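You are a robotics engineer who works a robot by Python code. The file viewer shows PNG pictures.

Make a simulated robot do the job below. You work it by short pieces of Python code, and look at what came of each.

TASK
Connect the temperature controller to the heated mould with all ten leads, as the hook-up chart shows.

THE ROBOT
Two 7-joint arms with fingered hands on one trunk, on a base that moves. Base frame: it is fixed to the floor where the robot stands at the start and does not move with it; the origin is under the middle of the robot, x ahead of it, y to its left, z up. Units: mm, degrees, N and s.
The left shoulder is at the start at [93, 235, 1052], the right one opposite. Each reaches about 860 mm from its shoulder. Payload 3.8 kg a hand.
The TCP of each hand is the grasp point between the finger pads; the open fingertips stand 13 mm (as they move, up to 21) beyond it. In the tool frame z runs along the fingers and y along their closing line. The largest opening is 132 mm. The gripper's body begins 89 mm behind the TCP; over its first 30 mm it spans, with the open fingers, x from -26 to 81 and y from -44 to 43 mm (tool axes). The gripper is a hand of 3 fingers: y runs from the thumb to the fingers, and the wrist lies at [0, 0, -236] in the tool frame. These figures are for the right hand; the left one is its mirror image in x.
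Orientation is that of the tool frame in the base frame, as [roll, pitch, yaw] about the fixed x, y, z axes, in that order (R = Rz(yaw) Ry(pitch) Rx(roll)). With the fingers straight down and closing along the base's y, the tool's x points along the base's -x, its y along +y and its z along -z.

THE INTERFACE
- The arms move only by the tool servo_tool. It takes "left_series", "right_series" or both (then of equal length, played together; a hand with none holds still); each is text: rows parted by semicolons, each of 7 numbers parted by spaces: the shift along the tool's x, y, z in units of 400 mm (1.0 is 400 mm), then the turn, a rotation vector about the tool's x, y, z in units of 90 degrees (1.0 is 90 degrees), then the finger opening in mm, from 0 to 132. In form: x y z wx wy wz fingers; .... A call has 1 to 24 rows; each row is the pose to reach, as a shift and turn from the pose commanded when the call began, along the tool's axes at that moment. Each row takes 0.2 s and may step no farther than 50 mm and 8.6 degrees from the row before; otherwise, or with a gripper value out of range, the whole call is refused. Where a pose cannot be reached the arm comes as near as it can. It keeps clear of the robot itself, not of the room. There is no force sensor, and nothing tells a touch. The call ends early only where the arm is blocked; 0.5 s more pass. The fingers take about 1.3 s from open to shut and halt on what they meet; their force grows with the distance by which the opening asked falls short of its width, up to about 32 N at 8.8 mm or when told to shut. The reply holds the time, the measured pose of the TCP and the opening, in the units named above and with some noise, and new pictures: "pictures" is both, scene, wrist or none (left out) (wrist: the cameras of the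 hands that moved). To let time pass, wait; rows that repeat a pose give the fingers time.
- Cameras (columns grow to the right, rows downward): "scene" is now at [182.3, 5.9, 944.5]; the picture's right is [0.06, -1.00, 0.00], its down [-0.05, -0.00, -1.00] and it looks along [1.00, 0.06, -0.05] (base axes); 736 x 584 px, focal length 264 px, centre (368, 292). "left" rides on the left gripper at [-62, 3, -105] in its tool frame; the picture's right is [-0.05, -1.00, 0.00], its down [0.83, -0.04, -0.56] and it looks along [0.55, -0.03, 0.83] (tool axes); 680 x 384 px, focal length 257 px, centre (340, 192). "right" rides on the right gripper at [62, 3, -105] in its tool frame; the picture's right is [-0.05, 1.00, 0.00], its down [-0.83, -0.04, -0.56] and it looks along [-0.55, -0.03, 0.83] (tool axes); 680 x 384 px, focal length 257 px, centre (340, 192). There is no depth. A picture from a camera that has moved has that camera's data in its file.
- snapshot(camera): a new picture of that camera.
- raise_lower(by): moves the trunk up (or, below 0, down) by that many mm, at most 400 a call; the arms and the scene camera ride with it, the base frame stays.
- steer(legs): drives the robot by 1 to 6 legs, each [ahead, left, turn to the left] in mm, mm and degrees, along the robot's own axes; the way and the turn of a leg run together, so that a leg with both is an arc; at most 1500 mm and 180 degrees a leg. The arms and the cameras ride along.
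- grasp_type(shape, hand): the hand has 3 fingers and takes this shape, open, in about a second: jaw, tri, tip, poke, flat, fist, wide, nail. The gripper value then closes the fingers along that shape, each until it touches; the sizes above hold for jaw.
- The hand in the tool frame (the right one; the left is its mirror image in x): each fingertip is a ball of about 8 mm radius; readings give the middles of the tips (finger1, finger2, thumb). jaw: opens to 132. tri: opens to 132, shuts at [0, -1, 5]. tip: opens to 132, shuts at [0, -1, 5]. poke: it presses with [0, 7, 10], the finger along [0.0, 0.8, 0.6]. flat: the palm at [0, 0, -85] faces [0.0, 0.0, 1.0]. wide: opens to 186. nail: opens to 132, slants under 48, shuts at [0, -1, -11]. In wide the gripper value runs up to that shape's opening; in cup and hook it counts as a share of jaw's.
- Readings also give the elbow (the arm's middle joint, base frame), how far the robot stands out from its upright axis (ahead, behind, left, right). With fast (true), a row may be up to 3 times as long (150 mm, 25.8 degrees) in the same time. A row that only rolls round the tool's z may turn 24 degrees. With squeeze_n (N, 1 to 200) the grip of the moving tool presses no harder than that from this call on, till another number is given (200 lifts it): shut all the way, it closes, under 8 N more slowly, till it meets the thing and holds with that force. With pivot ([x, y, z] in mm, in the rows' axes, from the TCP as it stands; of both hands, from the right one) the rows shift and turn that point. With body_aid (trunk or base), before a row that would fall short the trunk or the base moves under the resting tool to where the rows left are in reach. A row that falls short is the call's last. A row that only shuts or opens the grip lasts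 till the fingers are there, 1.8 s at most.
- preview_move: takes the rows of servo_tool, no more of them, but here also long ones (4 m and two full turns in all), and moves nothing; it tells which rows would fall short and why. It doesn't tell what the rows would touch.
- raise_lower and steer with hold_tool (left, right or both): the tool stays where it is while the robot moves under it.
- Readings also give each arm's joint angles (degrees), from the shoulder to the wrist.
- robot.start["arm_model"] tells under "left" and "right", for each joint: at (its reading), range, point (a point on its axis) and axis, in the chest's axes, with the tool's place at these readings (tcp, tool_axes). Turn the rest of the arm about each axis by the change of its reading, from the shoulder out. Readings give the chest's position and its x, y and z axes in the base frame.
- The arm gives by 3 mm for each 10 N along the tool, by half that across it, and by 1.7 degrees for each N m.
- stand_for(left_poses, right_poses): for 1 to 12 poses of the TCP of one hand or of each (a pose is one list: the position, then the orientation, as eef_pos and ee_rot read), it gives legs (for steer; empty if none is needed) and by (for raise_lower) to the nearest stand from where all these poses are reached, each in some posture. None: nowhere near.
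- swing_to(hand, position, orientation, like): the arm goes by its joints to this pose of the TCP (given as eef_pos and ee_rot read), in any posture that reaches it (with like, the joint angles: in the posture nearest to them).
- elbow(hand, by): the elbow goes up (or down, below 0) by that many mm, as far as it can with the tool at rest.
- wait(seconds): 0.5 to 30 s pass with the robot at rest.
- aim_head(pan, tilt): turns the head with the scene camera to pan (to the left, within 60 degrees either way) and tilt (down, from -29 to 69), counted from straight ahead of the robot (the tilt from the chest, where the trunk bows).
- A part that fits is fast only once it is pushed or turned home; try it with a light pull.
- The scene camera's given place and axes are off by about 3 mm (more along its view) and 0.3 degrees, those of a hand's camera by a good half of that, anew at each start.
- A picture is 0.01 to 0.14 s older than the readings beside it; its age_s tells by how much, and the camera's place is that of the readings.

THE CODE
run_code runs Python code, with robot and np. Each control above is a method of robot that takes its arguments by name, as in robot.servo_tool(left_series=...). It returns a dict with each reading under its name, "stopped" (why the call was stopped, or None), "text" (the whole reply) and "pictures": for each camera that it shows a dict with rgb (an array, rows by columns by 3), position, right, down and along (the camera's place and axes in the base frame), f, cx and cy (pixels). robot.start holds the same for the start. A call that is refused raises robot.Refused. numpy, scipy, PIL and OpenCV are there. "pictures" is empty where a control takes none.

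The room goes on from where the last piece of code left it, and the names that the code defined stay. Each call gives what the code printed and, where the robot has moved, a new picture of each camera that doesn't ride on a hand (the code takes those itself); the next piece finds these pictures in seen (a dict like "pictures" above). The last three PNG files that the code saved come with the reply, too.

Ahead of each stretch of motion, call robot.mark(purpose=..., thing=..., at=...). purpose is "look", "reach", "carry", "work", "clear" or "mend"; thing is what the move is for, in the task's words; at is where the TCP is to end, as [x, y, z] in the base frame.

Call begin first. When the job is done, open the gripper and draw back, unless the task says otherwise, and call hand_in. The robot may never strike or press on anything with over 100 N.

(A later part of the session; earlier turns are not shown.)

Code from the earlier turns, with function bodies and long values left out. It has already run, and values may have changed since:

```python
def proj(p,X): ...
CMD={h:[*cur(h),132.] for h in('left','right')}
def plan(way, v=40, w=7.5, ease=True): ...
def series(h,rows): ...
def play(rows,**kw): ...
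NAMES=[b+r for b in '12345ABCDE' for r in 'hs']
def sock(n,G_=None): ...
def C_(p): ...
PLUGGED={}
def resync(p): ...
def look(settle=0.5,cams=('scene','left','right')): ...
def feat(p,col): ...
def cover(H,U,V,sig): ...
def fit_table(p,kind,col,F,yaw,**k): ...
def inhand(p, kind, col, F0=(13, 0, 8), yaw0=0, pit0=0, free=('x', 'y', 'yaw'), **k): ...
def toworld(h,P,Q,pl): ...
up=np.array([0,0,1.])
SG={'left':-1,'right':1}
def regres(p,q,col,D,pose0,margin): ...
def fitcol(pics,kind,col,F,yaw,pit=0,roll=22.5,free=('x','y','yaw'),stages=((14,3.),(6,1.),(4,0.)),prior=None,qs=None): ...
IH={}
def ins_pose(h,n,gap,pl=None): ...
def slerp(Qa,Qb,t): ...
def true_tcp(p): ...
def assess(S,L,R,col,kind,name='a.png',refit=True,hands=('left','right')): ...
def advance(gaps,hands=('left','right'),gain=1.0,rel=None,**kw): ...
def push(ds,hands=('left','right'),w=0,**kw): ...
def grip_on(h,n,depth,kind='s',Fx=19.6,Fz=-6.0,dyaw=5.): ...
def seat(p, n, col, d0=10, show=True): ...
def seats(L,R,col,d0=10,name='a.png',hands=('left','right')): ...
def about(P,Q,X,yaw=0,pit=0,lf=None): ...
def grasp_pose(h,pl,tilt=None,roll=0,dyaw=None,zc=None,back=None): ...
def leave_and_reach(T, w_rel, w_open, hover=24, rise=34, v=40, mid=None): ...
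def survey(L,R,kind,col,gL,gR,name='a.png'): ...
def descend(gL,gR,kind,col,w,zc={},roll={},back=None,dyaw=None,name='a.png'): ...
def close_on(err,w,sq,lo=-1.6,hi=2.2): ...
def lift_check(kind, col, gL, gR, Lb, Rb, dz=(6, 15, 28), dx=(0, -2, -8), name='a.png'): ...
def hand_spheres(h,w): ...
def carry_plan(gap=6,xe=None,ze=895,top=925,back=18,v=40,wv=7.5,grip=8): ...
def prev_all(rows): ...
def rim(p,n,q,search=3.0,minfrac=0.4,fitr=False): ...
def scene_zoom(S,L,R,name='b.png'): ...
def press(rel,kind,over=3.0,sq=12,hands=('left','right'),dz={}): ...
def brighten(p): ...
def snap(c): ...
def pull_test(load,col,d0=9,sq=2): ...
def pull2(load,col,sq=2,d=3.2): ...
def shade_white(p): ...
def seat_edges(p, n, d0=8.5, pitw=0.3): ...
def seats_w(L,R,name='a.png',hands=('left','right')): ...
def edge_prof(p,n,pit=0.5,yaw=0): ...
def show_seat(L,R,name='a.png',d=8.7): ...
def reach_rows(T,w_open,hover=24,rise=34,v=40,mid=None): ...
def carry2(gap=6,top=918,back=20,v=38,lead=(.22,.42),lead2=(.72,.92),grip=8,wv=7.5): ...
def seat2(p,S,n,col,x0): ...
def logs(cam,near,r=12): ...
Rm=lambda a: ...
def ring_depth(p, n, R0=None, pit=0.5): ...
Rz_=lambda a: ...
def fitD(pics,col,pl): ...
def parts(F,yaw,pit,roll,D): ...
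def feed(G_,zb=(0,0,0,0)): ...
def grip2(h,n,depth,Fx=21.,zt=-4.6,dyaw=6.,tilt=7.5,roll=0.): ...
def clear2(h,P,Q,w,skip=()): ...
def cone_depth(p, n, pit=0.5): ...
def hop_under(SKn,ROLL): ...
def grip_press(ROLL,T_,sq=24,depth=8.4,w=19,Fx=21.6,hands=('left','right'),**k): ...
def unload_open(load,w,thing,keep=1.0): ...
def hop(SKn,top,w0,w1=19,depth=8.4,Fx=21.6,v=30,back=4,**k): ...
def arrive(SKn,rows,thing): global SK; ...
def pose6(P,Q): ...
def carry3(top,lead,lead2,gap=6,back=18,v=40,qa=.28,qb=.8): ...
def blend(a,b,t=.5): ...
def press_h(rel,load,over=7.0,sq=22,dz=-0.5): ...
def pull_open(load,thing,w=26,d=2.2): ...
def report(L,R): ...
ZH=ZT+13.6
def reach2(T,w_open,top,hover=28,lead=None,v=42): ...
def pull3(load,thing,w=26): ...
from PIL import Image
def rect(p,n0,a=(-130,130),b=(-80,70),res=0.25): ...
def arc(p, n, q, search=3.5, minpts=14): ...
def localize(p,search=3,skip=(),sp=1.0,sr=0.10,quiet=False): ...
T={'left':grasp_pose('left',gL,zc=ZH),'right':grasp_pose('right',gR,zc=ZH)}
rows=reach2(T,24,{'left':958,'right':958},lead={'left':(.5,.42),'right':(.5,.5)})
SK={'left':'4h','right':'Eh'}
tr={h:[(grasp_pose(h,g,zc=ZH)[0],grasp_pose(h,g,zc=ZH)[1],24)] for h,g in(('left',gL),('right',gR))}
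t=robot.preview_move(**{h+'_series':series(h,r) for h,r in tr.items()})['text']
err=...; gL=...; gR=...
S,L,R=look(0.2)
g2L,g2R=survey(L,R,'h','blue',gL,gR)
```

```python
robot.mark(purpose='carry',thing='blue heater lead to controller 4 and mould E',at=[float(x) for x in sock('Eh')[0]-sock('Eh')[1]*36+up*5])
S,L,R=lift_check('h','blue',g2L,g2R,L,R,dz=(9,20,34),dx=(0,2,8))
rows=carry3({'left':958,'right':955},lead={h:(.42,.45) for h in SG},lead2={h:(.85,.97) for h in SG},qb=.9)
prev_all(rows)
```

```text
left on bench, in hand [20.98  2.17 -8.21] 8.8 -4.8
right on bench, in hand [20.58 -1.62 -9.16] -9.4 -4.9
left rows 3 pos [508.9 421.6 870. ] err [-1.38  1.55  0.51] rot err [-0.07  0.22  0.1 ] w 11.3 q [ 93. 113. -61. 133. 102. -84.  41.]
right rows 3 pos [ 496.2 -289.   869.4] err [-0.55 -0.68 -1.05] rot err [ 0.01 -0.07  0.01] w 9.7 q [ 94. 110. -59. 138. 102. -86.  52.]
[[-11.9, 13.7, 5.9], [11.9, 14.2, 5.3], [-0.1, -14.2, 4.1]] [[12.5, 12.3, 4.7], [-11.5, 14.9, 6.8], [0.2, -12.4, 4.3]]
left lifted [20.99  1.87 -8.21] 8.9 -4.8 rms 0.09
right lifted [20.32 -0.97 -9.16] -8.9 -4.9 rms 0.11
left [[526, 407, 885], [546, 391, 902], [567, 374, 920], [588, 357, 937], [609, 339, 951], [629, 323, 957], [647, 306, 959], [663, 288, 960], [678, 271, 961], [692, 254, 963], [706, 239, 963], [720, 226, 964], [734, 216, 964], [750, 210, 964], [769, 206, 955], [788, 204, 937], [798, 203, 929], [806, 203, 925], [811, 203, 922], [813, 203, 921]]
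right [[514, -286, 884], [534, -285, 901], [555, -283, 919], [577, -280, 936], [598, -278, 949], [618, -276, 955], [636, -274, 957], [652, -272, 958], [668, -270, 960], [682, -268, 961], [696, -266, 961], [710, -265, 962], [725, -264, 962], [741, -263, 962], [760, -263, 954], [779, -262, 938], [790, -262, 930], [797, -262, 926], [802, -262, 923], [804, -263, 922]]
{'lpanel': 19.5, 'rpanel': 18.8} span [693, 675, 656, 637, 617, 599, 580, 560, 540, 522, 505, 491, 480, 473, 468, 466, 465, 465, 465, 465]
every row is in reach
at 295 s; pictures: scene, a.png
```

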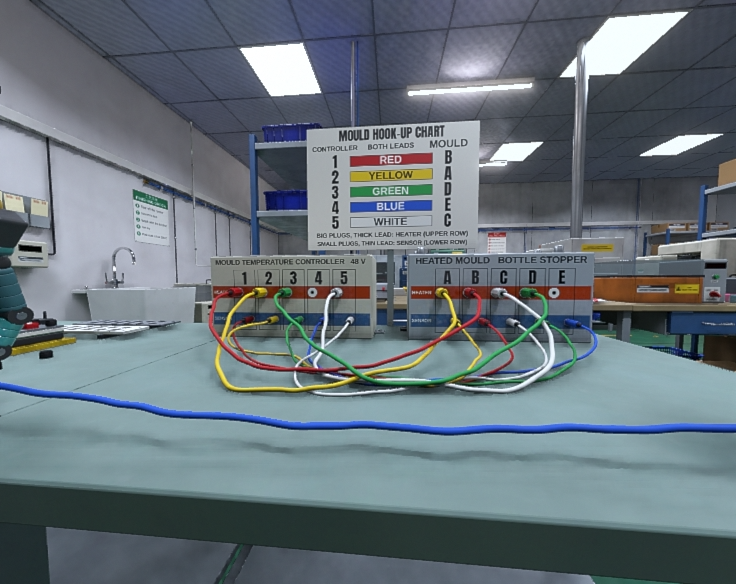

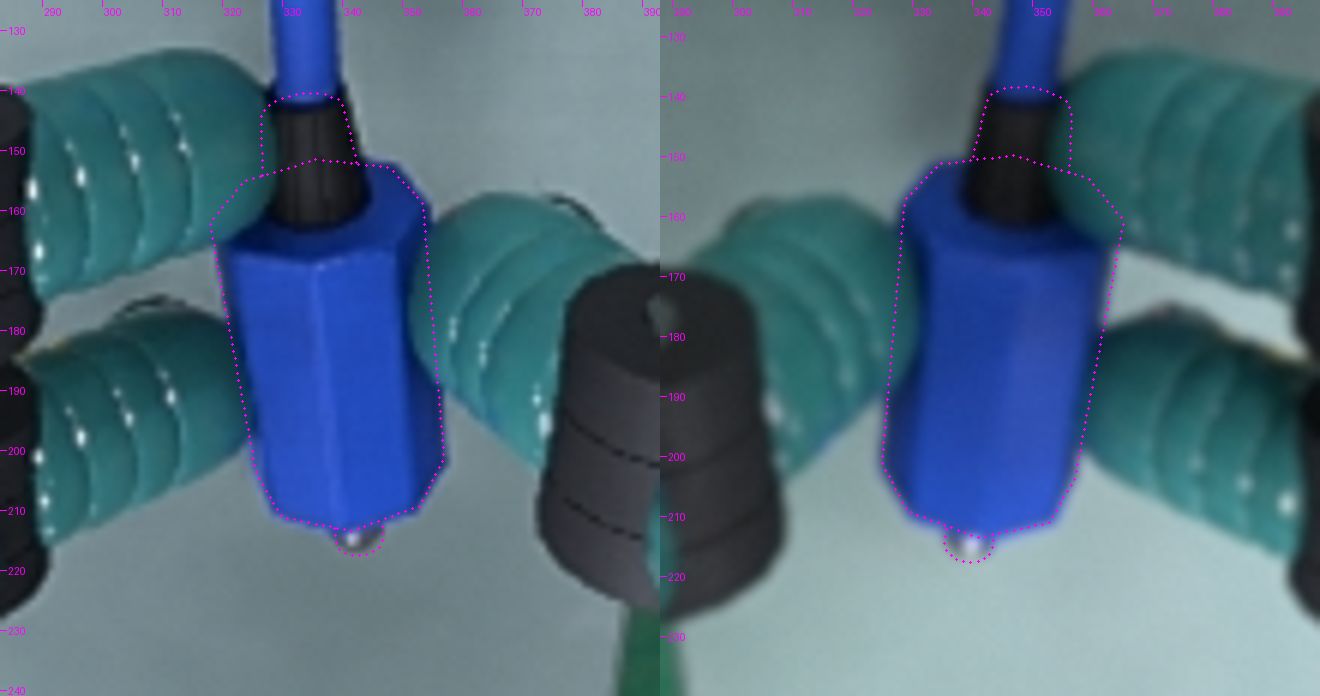

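```python
play(rows)
S,L,R=look(0.3)
rel=assess(S,L,R,'blue','h',refit=False)
IH0={h:IH[h] for h in SG};RF={}
for p in (L,R):
    h=p['cam'];r,s,q=inhand(p,'h','blue',IH[h][0],IH[h][1],IH[h][2],stages=((6,1.),(4,0.)));RF[h]=r;print(h,'refit',r[0],'%.1f %.1f'%r[1:3],s)
Image.fromarray(np.vstack([L['rgb'],R['rgb']])).resize((1360,1536),Image.LANCZOS).save('b.png')
```

```text
left rows 20 pos [813.1 202.1 921.6] err [ 0.54 -0.82  0.21] rot err [ 0.03 -0.13 -0.06] w 11.1 q [119.  46. -67.  59.  88. -97. -61.]
right rows 20 pos [ 803.4 -262.9  920.6] err [-0.49 -0.29 -1.78] rot err [-0.   -0.26 -0.15] w 9.7 q [112.  63. -62.  63.  87. -98. -73.]
left 1h 1s 2h 4h 4s d [ 0.64 -0.69 -0.22  0.05  0.04  0.07] rms 0.25
   left in hand [20.99  1.87 -8.21] yaw 8.9 pit -4.8 moved 0 rms 0.00 | tip (in,left,up) [-4.75 -0.35  0.11] axis -0.0 0.2
right Bh Eh d [-0.05  0.27  0.97 -0.   -0.03  0.  ] rms 0.05
   right in hand [20.32 -0.97 -9.16] yaw -8.9 pit -4.9 moved 0 rms 0.00 | tip (in,left,up) [-4.46 -0.16 -1.71] axis -0.4 0.1
left refit [21.28  1.77 -8.21] 9.7 -4.8 0.10322700473842408
right refit [20.77 -0.84 -9.16] -8.4 -4.9 0.10119856648122584
at 299 s; pictures: scene, a.png, b.png
```

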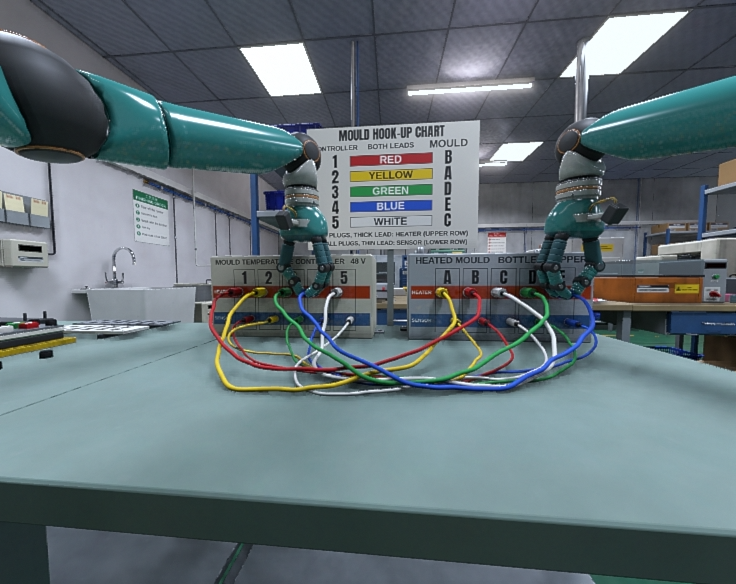

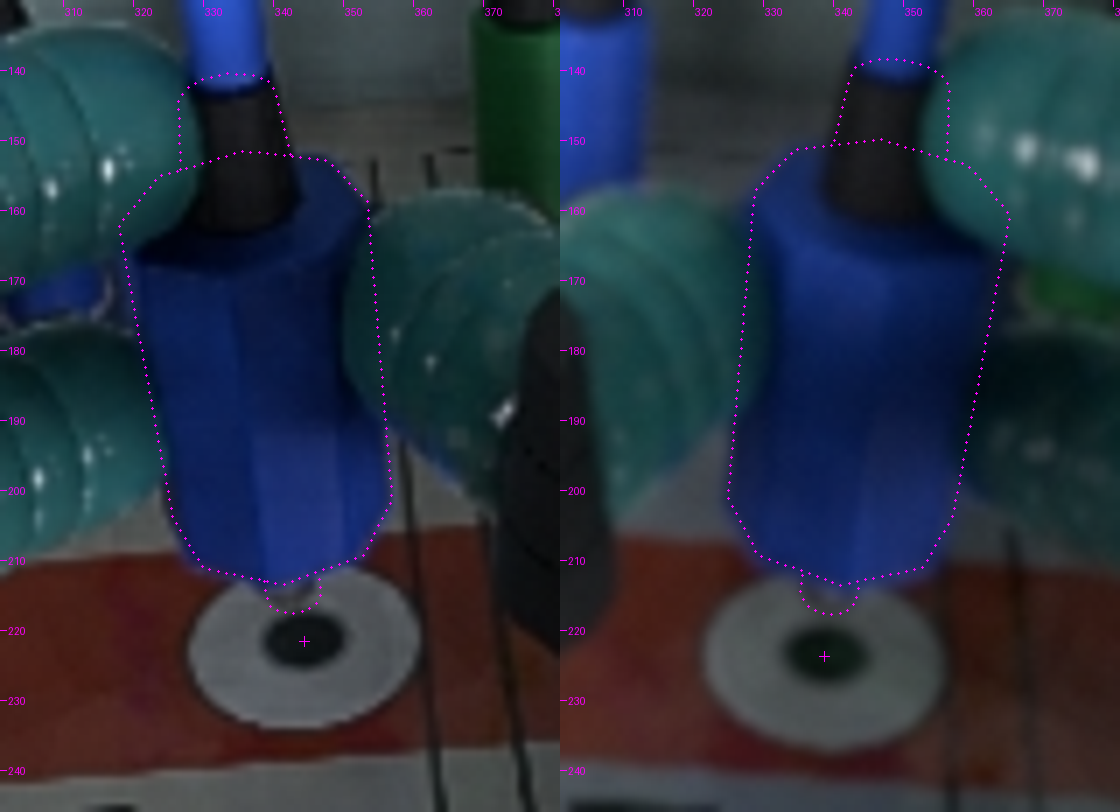

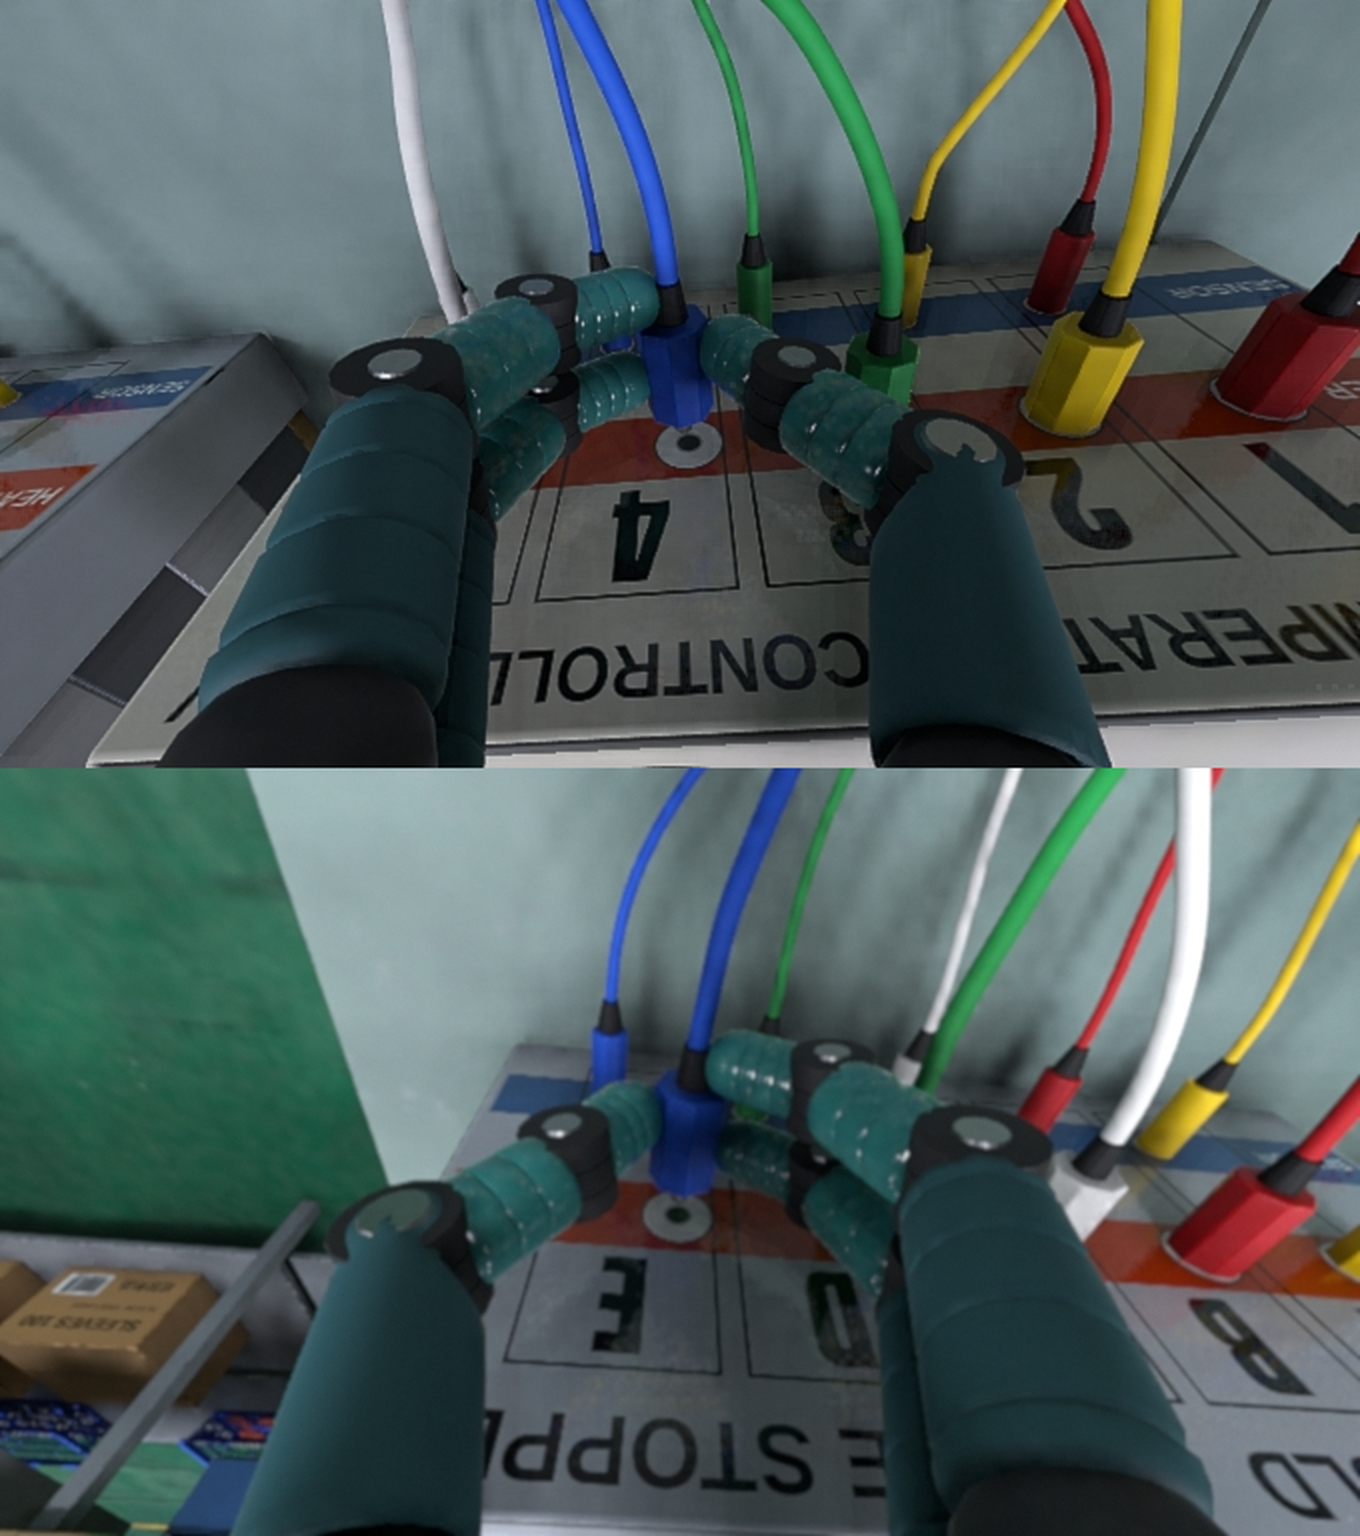

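```python
r0=IH0['right'];r,s,q=inhand(R,'h','blue',np.array([r0[0][0],r0[0][1],-8.6]),r0[1],r0[2],stages=((6,1.),(4,0.)));print(r[:3],s)
IH['right']=(r[0]+(IH0['right'][0]-RF['right'][0])*.4,r0[1]*.4+r[1]*.6)+tuple(r0[2:])
IH['left']=(IH0['left'][0]*.4+RF['left'][0]*.6,IH0['left'][1]*.4+RF['left'][1]*.6)+tuple(IH0['left'][2:])
rel=assess(S,L,R,'blue','h',refit=False)
robot.mark(purpose='work',thing='blue heater plugs into controller 4 and mould E',at=[float(x) for x in ins_pose('right','Eh',-10)[0]])
aim=feed({h:[-rel[h][0]*.55,0.8,-3,-6.5] for h in SG})
S,L,R=look(0.1)
rel=assess(S,L,R,'blue','h',refit=False)
load={h:(aim[h]-CMD[h][0])@sock(SK[h])[1] for h in SG};print(load)
```

```text
(array([20.41, -0.82, -8.6 ]), np.float64(-8.414819708644021), np.float64(-4.8977760416631995)) 0.09819395345593339
left 1h 1s 2h 4h 4s d [ 0.64 -0.69 -0.22  0.05  0.04  0.07] rms 0.25
   left in hand [21.17  1.81 -8.21] yaw 9.4 pit -4.8 moved 0 rms 0.00 | tip (in,left,up) [-4.59 -0.35  0.12] axis 0.5 0.2
right Bh Eh d [-0.05  0.27  0.97 -0.   -0.03  0.  ] rms 0.05
   right in hand [20.22 -0.87 -8.6 ] yaw -8.6 pit -4.9 moved 0 rms 0.00 | tip (in,left,up) [-4.62 -0.02 -1.16] axis -0.1 0.1
left rows 4 pos [821.8 202.7 921.9] err [-3.11 -0.23  0.52] rot err [ 0.2  -0.07  0.24] w 11.2 q [120.  44. -68.  54.  87. -97. -64.]
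right rows 4 pos [ 813.3 -263.4  923.1] err [-3.23 -0.55  1.27] rot err [0.02 0.15 0.15] w 9.9 q [113.  61. -62.  58.  86. -99. -75.]
left 1h 1s 2h 3s 4h d [ 1.71 -0.97  1.02  0.02 -0.02  0.01] rms 0.45
   left in hand [21.17  1.81 -8.21] yaw 9.4 pit -4.8 moved 0 rms 0.00 | tip (in,left,up) [ 3.64 -0.95  0.08] axis 0.1 0.0
right Bh Eh d [ 0.73  0.    0.52 -0.    0.01  0.05] rms 0.13
   right in hand [20.22 -0.87 -8.6 ] yaw -8.6 pit -4.9 moved 0 rms 0.00 | tip (in,left,up) [ 3.93 -0.28  1.53] axis -0.1 -0.2
{'left': np.float64(2.8651884836337604), 'right': np.float64(2.548559658996336)}
at 300 s; pictures: scene, a.png
```

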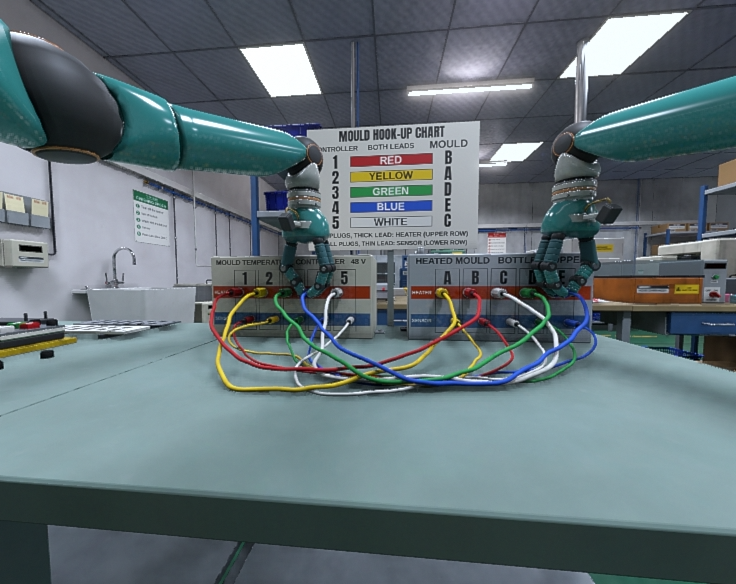

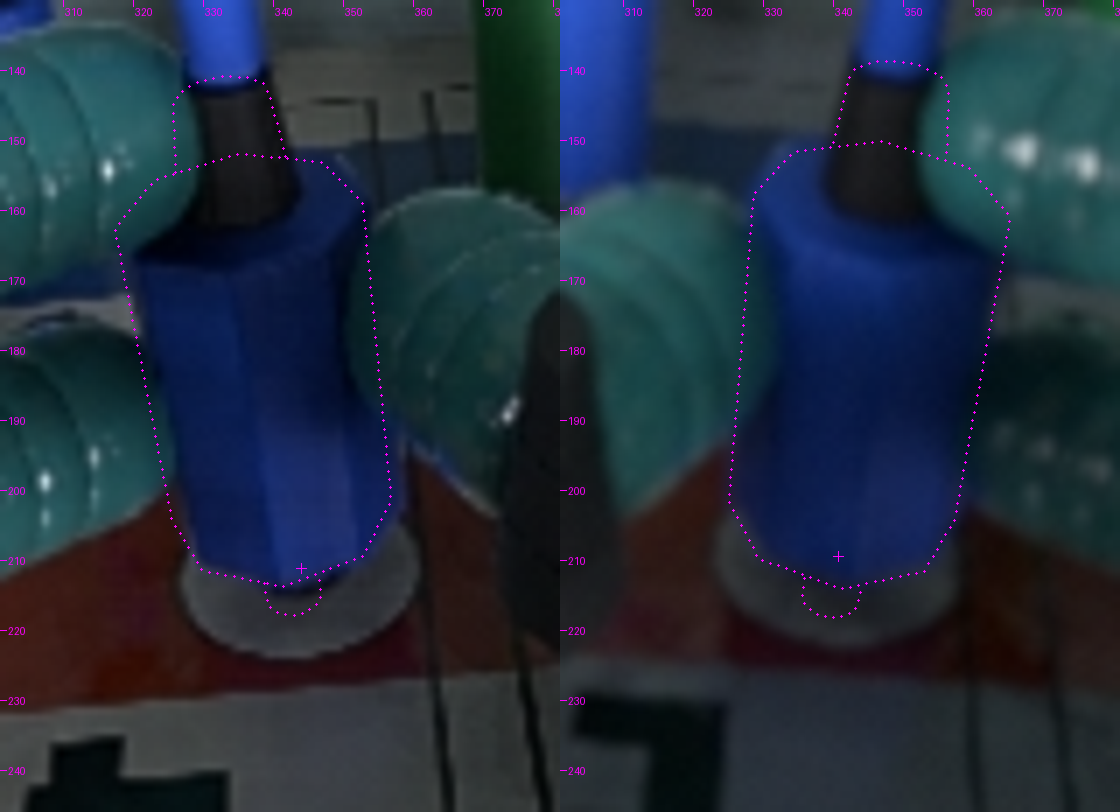

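```python
rel['right'][2]*=1.5
S,L,R,load,dep=press_h(rel,load,over=7.4,sq=24,dz=0)
report(L,R)
```

```text
left rows 5 pos [828.9 202.5 922.8] err [-4.92  0.45  1.39] rot err [ 0.16  0.45 -0.04] w 11.0 q [121.  42. -68.  48.  87. -97. -68.]
right rows 5 pos [ 820.3 -262.7  924.2] err [-5.5   0.48  1.54] rot err [0.03 0.66 0.51] w 9.3 q [114.  58. -62.  52.  85. -99. -78.]
left 1h 1s 2h 3s 4h d [0.81 0.82 0.01 0.02 0.02 0.04] rms 0.23
   4h (array([11.6, 12.6,  9.4]), array([1.12, 0.6 , 1.3 ], dtype=float32))
right Bh Eh Es d [ 1.01  0.94  1.21 -0.03  0.01  0.  ] rms 0.16
   Eh (array([11.7,  9.9,  9.6]), array([0.7 , 0.47, 0.83], dtype=float32))
load {'left': np.float64(7.130144693505092), 'right': np.float64(7.413213970539937)} depth {'left': array([11.7, 11. ]), 'right': array([11.4, 11.3])} {'left': {'panel': 2.6}, 'right': {'panel': 1.7}}
4h tcp in/left/up [-20.6   1.7   7.2] tilt 4.4 cone [11.7 11. ]
Eh tcp in/left/up [-19.9  -3.2   8.2] tilt 3.9 cone [11.4 11.3]
at 302 s; pictures: scene, a.png
```

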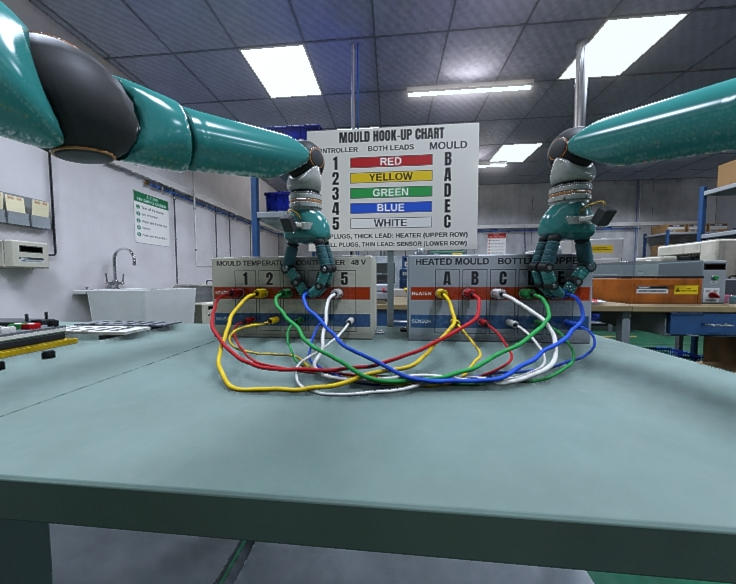

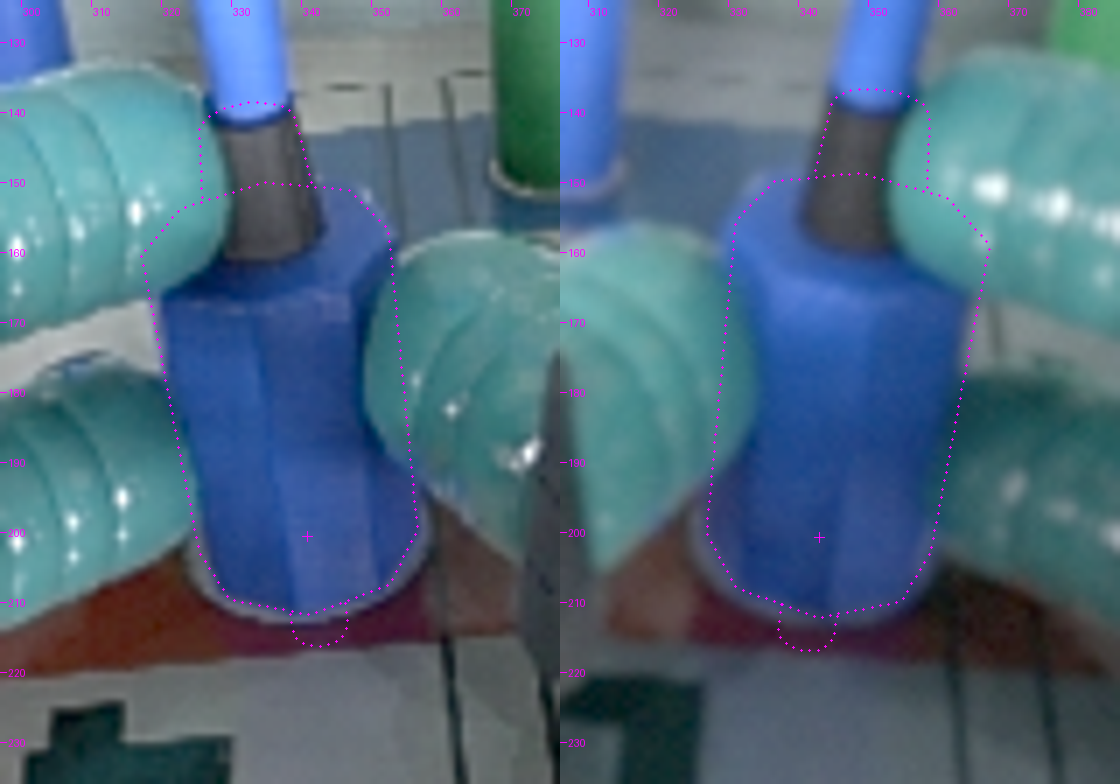

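```python
S,L,R=pull3(load,'blue heater')
Image.fromarray(np.vstack([L['rgb'],R['rgb']])).resize((1360,1536),Image.LANCZOS).save('b.png')
```

```text
left rows 2 pos [828.6 201.1 921.7] err [-3.47 -1.7  -0.5 ] rot err [ 0.02 -0.38 -0.01] w 10.2 q [120.  42. -68.  50.  87. -97. -66.]
right rows 2 pos [ 820.3 -262.4  924.2] err [-3.12  1.6   1.04] rot err [-0.02 -0.41 -0.04] w 8.9 q [114.  59. -62.  54.  85. -99. -77.]
left rows 2 pos [828.2 201.5 921.2] err [ 0.33 -1.39 -1.  ] rot err [-0.23 -0.64  0.18] w 11.2 q [120.  43. -67.  51.  87. -97. -66.]
right rows 2 pos [ 819.7 -263.6  922.7] err [ 0.48  0.32 -0.46] rot err [ 0.05 -0.91 -0.14] w 9.7 q [113.  60. -62.  56.  85. -99. -76.]
under pull
4h tcp in/left/up [-21.2   1.4   6.7] tilt 4.9 cone [10.8 10.1]
Eh tcp in/left/up [-20.7  -2.5   8. ] tilt 4.8 cone [10.5 10.4]
left rows 1 pos [830.3 202.1 921.5] err [ 1.31 -0.52 -0.21] rot err [-0.01 -0.19  0.13] w 25.3 q [120.  43. -67.  51.  87. -97. -66.]
right rows 1 pos [ 818.6 -263.7  920.9] err [-1.56 -0.49 -2.08] rot err [0.08 0.05 0.07] w 25.7 q [113.  60. -62.  56.  85. -99. -76.]
let go
left 1h 1s 2h 3s 4h d [ 1.49  0.02  0.44  0.03  0.02 -0.02] rms 0.19
   4h (array([11.5,  9.3,  8.4]), array([1.08, 0.58, 1.58], dtype=float32))
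right Bh Eh Es d [ 0.37 -0.26  0.92  0.02 -0.04 -0.01] rms 0.17
   Eh (array([12.1,  9.2,  8.8]), array([0.73, 0.54, 0.9 ], dtype=float32))
4h tcp in/left/up [-20.6   1.4   6. ] tilt 4.9 cone [10.7 10. ]
Eh tcp in/left/up [-19.8  -2.8   7.1] tilt 4.7 cone [10.5 10.5]
at 306 s; pictures: scene, a.png, b.png
```

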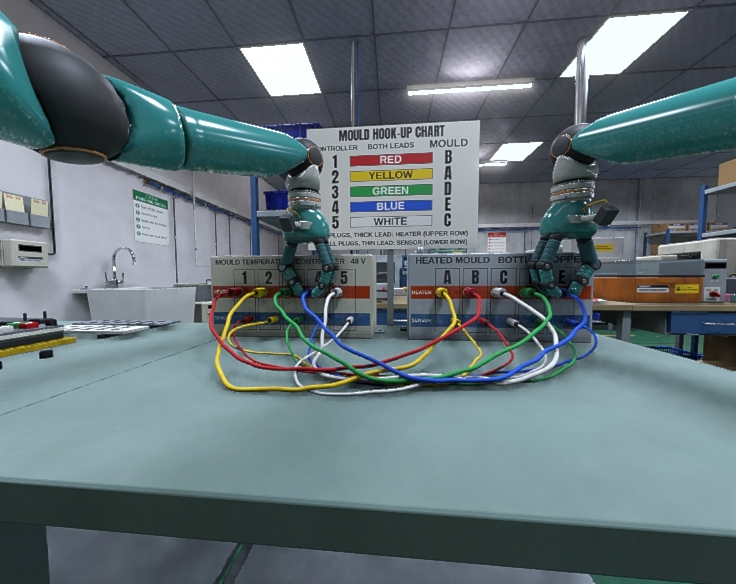

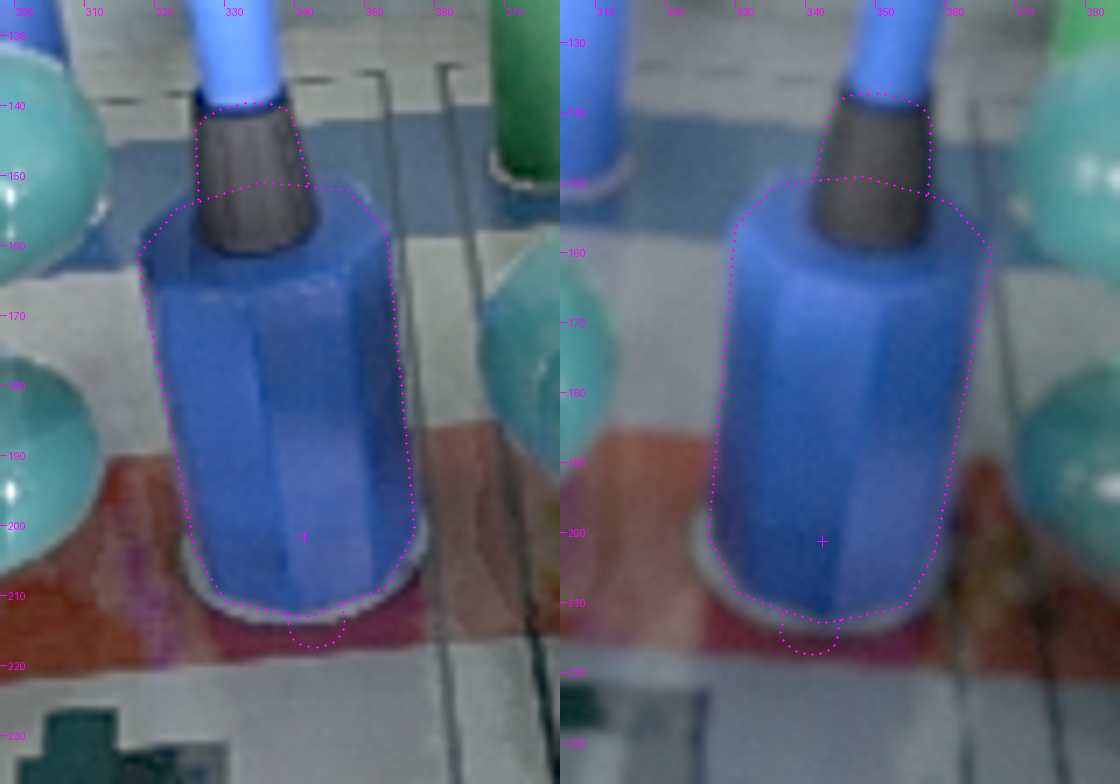

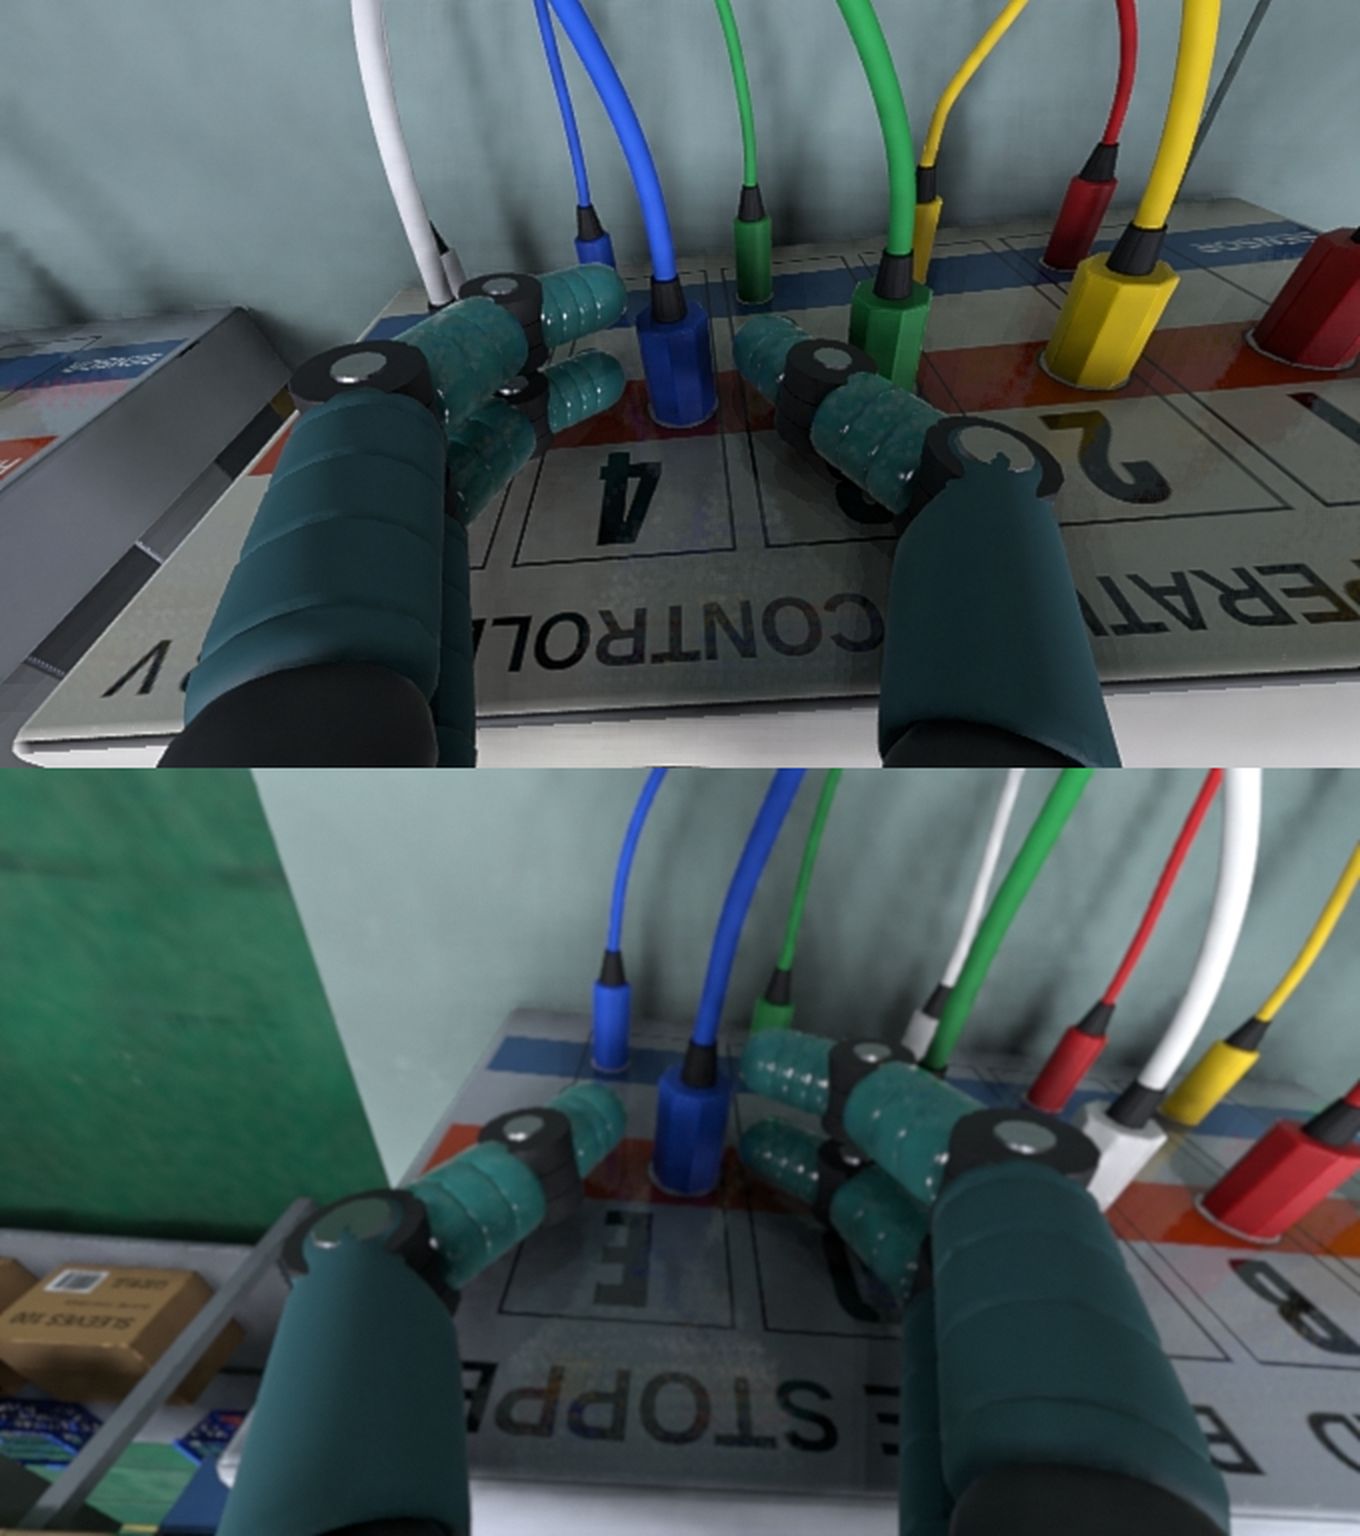

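```python
PLUGGED.update({'4h':'blue','Eh':'blue'})
def allseats(p,names):
    out={}
    for n in names:
        q=C_(p);X,nr,lf=sock(n);c=proj(q,X-nr*36);c0=proj(q,X)
        if 8<c[0]<672 and 8<c[1]<376 and 8<c0[0]<672:
            a=arc(p,n,q,1.5,minpts=10);out[n]=(cone_depth(p,n).tolist(),None if a is None else (np.round(a[2],1).tolist(),int(a[3])))
    return out
for p,names in((L,NAMES[:10]),(R,NAMES[10:])):
    localize(p)
    for k,v in allseats(p,names).items(): print(k,v)
Image.fromarray(np.clip((np.vstack([rect(L,'4h',a=(-80,180),b=(-90,30),res=.2),rect(R,'Eh',a=(-40,220),b=(-90,30),res=.2)])/255.)**.6*300,0,255).astype(np.uint8)).save('a.png')
```

```text
left 1h 1s 2h 3s 4h d [ 1.49  0.02  0.44  0.03  0.02 -0.02] rms 0.19
1s ([13.7, 14.1], ([-0.4, 0.5], 25))
2h ([10.6, 10.1], ([0.0, -0.2], 33))
2s ([14.1, 14.3], None)
3h ([10.7, 9.9], None)
3s ([14.1, 14.0], ([-0.2, 0.1], 33))
4h ([10.7, 10.0], ([0.0, -0.1], 33))
4s ([14.0, 14.2], ([0.3, -0.5], 11))
5h ([10.7, 9.7], None)
5s ([13.2, 16.6], None)
right Bh Eh Es d [ 0.37 -0.26  0.92  0.02 -0.04 -0.01] rms 0.17
As ([13.4, 14.5], None)
Bs ([13.8, 14.6], None)
Ch ([10.5, 10.4], None)
Cs ([13.5, 14.4], None)
Dh ([2.5, 10.1], None)
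Ds ([14.3, 14.6], None)
Eh ([10.5, 10.5], ([-0.2, -0.1], 30))
Es ([13.7, 14.7], ([0.1, 0.3], 30))
at 306 s; pictures: a.png
```

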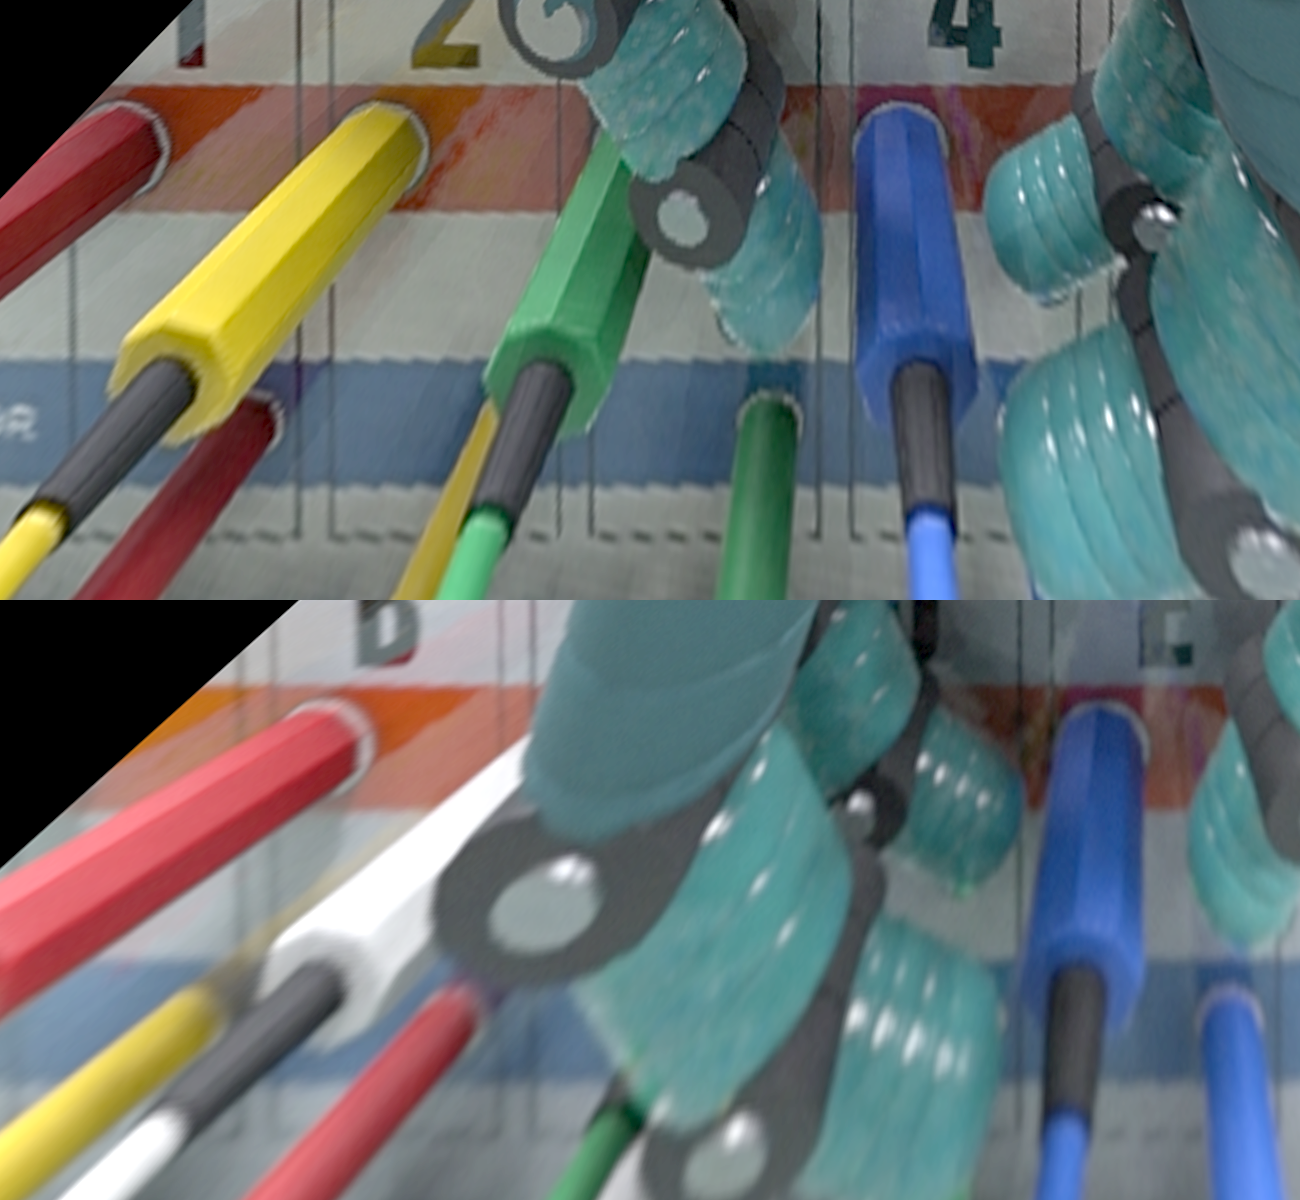

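```python
way={}
for h in SG:
    P0,Q0,w=CMD[h];nr=sock(SK[h])[1]
    way[h]=[(P0-nr*7+up*17,Q0,w),(P0-nr*28+up*36,Q0,40),(P0-nr*56+up*46,Q0,90)]
rows=plan(way,v=[15,26,26]);worst={}
for h in rows:
    for r in rows[h]:
        for k_,v_ in clear2(h,*r).items(): worst[h[0]+k_]=min(v_,worst.get(h[0]+k_,999))
    print(h,[(np.round(r[0]).astype(int).tolist(),int(r[2])) for r in rows[h]])
print(worst)
FIN={'left':np.array([620.,260,1010]),'right':np.array([620.,-270,1010])}
if min(worst.values())>2.5:
    robot.mark(purpose='clear',thing='hands away from the controller and the mould',at=[float(x) for x in FIN['right']])
    play(rows,squeeze_n=200)
    S,L,R=look(0.2)
    for p,names in((L,NAMES[:10]),(R,NAMES[10:])):
        localize(p)
        for k,v in allseats(p,names).items(): print(k,v)
    Image.fromarray(np.clip((np.vstack([rect(L,'3h',a=(-130,130),b=(-100,60),res=.2),rect(R,'Ch',a=(-130,130),b=(-100,60),res=.2)])/255.)**.7*290,0,255).astype(np.uint8)).save('a.png')
    Image.fromarray(np.vstack([L['rgb'],R['rgb']])).resize((1360,1536),Image.LANCZOS).save('b.png')
```

```text
left [([827, 203, 931], 26), ([813, 203, 948], 30), ([794, 203, 961], 49), ([781, 204, 966], 70), ([774, 204, 967], 90)]
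right [([818, -263, 932], 26), ([805, -263, 949], 30), ([785, -263, 962], 49), ([772, -263, 967], 70), ([765, -262, 968], 90)]
{'lpanel': 6.9, 'l4h': 6.3, 'rpanel': 5.9, 'rEh': 5.5}
left rows 5 pos [772.3 202.4 968.1] err [-1.29 -1.34  1.14] rot err [ 0.13  0.19 -0.03] w 85.4 q [ 122.   52.  -65.   70.   92. -102.  -54.]
right rows 5 pos [ 762.6 -262.   969.8] err [-2.4   0.37  1.69] rot err [ 0.07 -0.15 -0.06] w 85.4 q [ 114.   70.  -60.   74.   91. -104.  -66.]
left 1h 3h 3s 4h 4s Ah d [ 1.72 -0.09 -0.43  0.02  0.02  0.07] rms 0.19
1h ([10.9, 10.2], ([0.2, -0.1], 33))
1s ([13.8, 14.3], ([-0.4, 0.4], 15))
2h ([10.4, 10.5], None)
2s ([14.2, 15.0], None)
3h ([13.9, 10.2], ([-0.1, -0.3], 33))
3s ([14.4, 13.9], ([-0.3, 0.4], 29))
4h ([13.6, 10.4], ([0.0, 0.0], 33))
4s ([14.6, 14.5], ([-0.1, 0.7], 25))
5h ([10.7, 10.5], None)
5s ([13.8, 14.4], None)
right Dh Eh d [ 0.2  -0.07  0.25  0.    0.   -0.  ] rms 0.13
Ah ([13.9, 6.5], None)
As ([11.3, 13.5], None)
Bh ([8.6, 13.8], None)
Bs ([7.9, 16.8], None)
Ch ([8.8, 12.5], None)
Cs ([13.3, 14.3], None)
Dh ([11.2, 10.8], ([0.1, 0.0], 29))
Ds ([14.4, 14.9], None)
Eh ([10.6, 10.9], ([-0.1, -0.1], 28))
Es ([13.7, 14.6], ([0.1, 0.1], 11))
at 307 s; pictures: scene, a.png, b.png
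```

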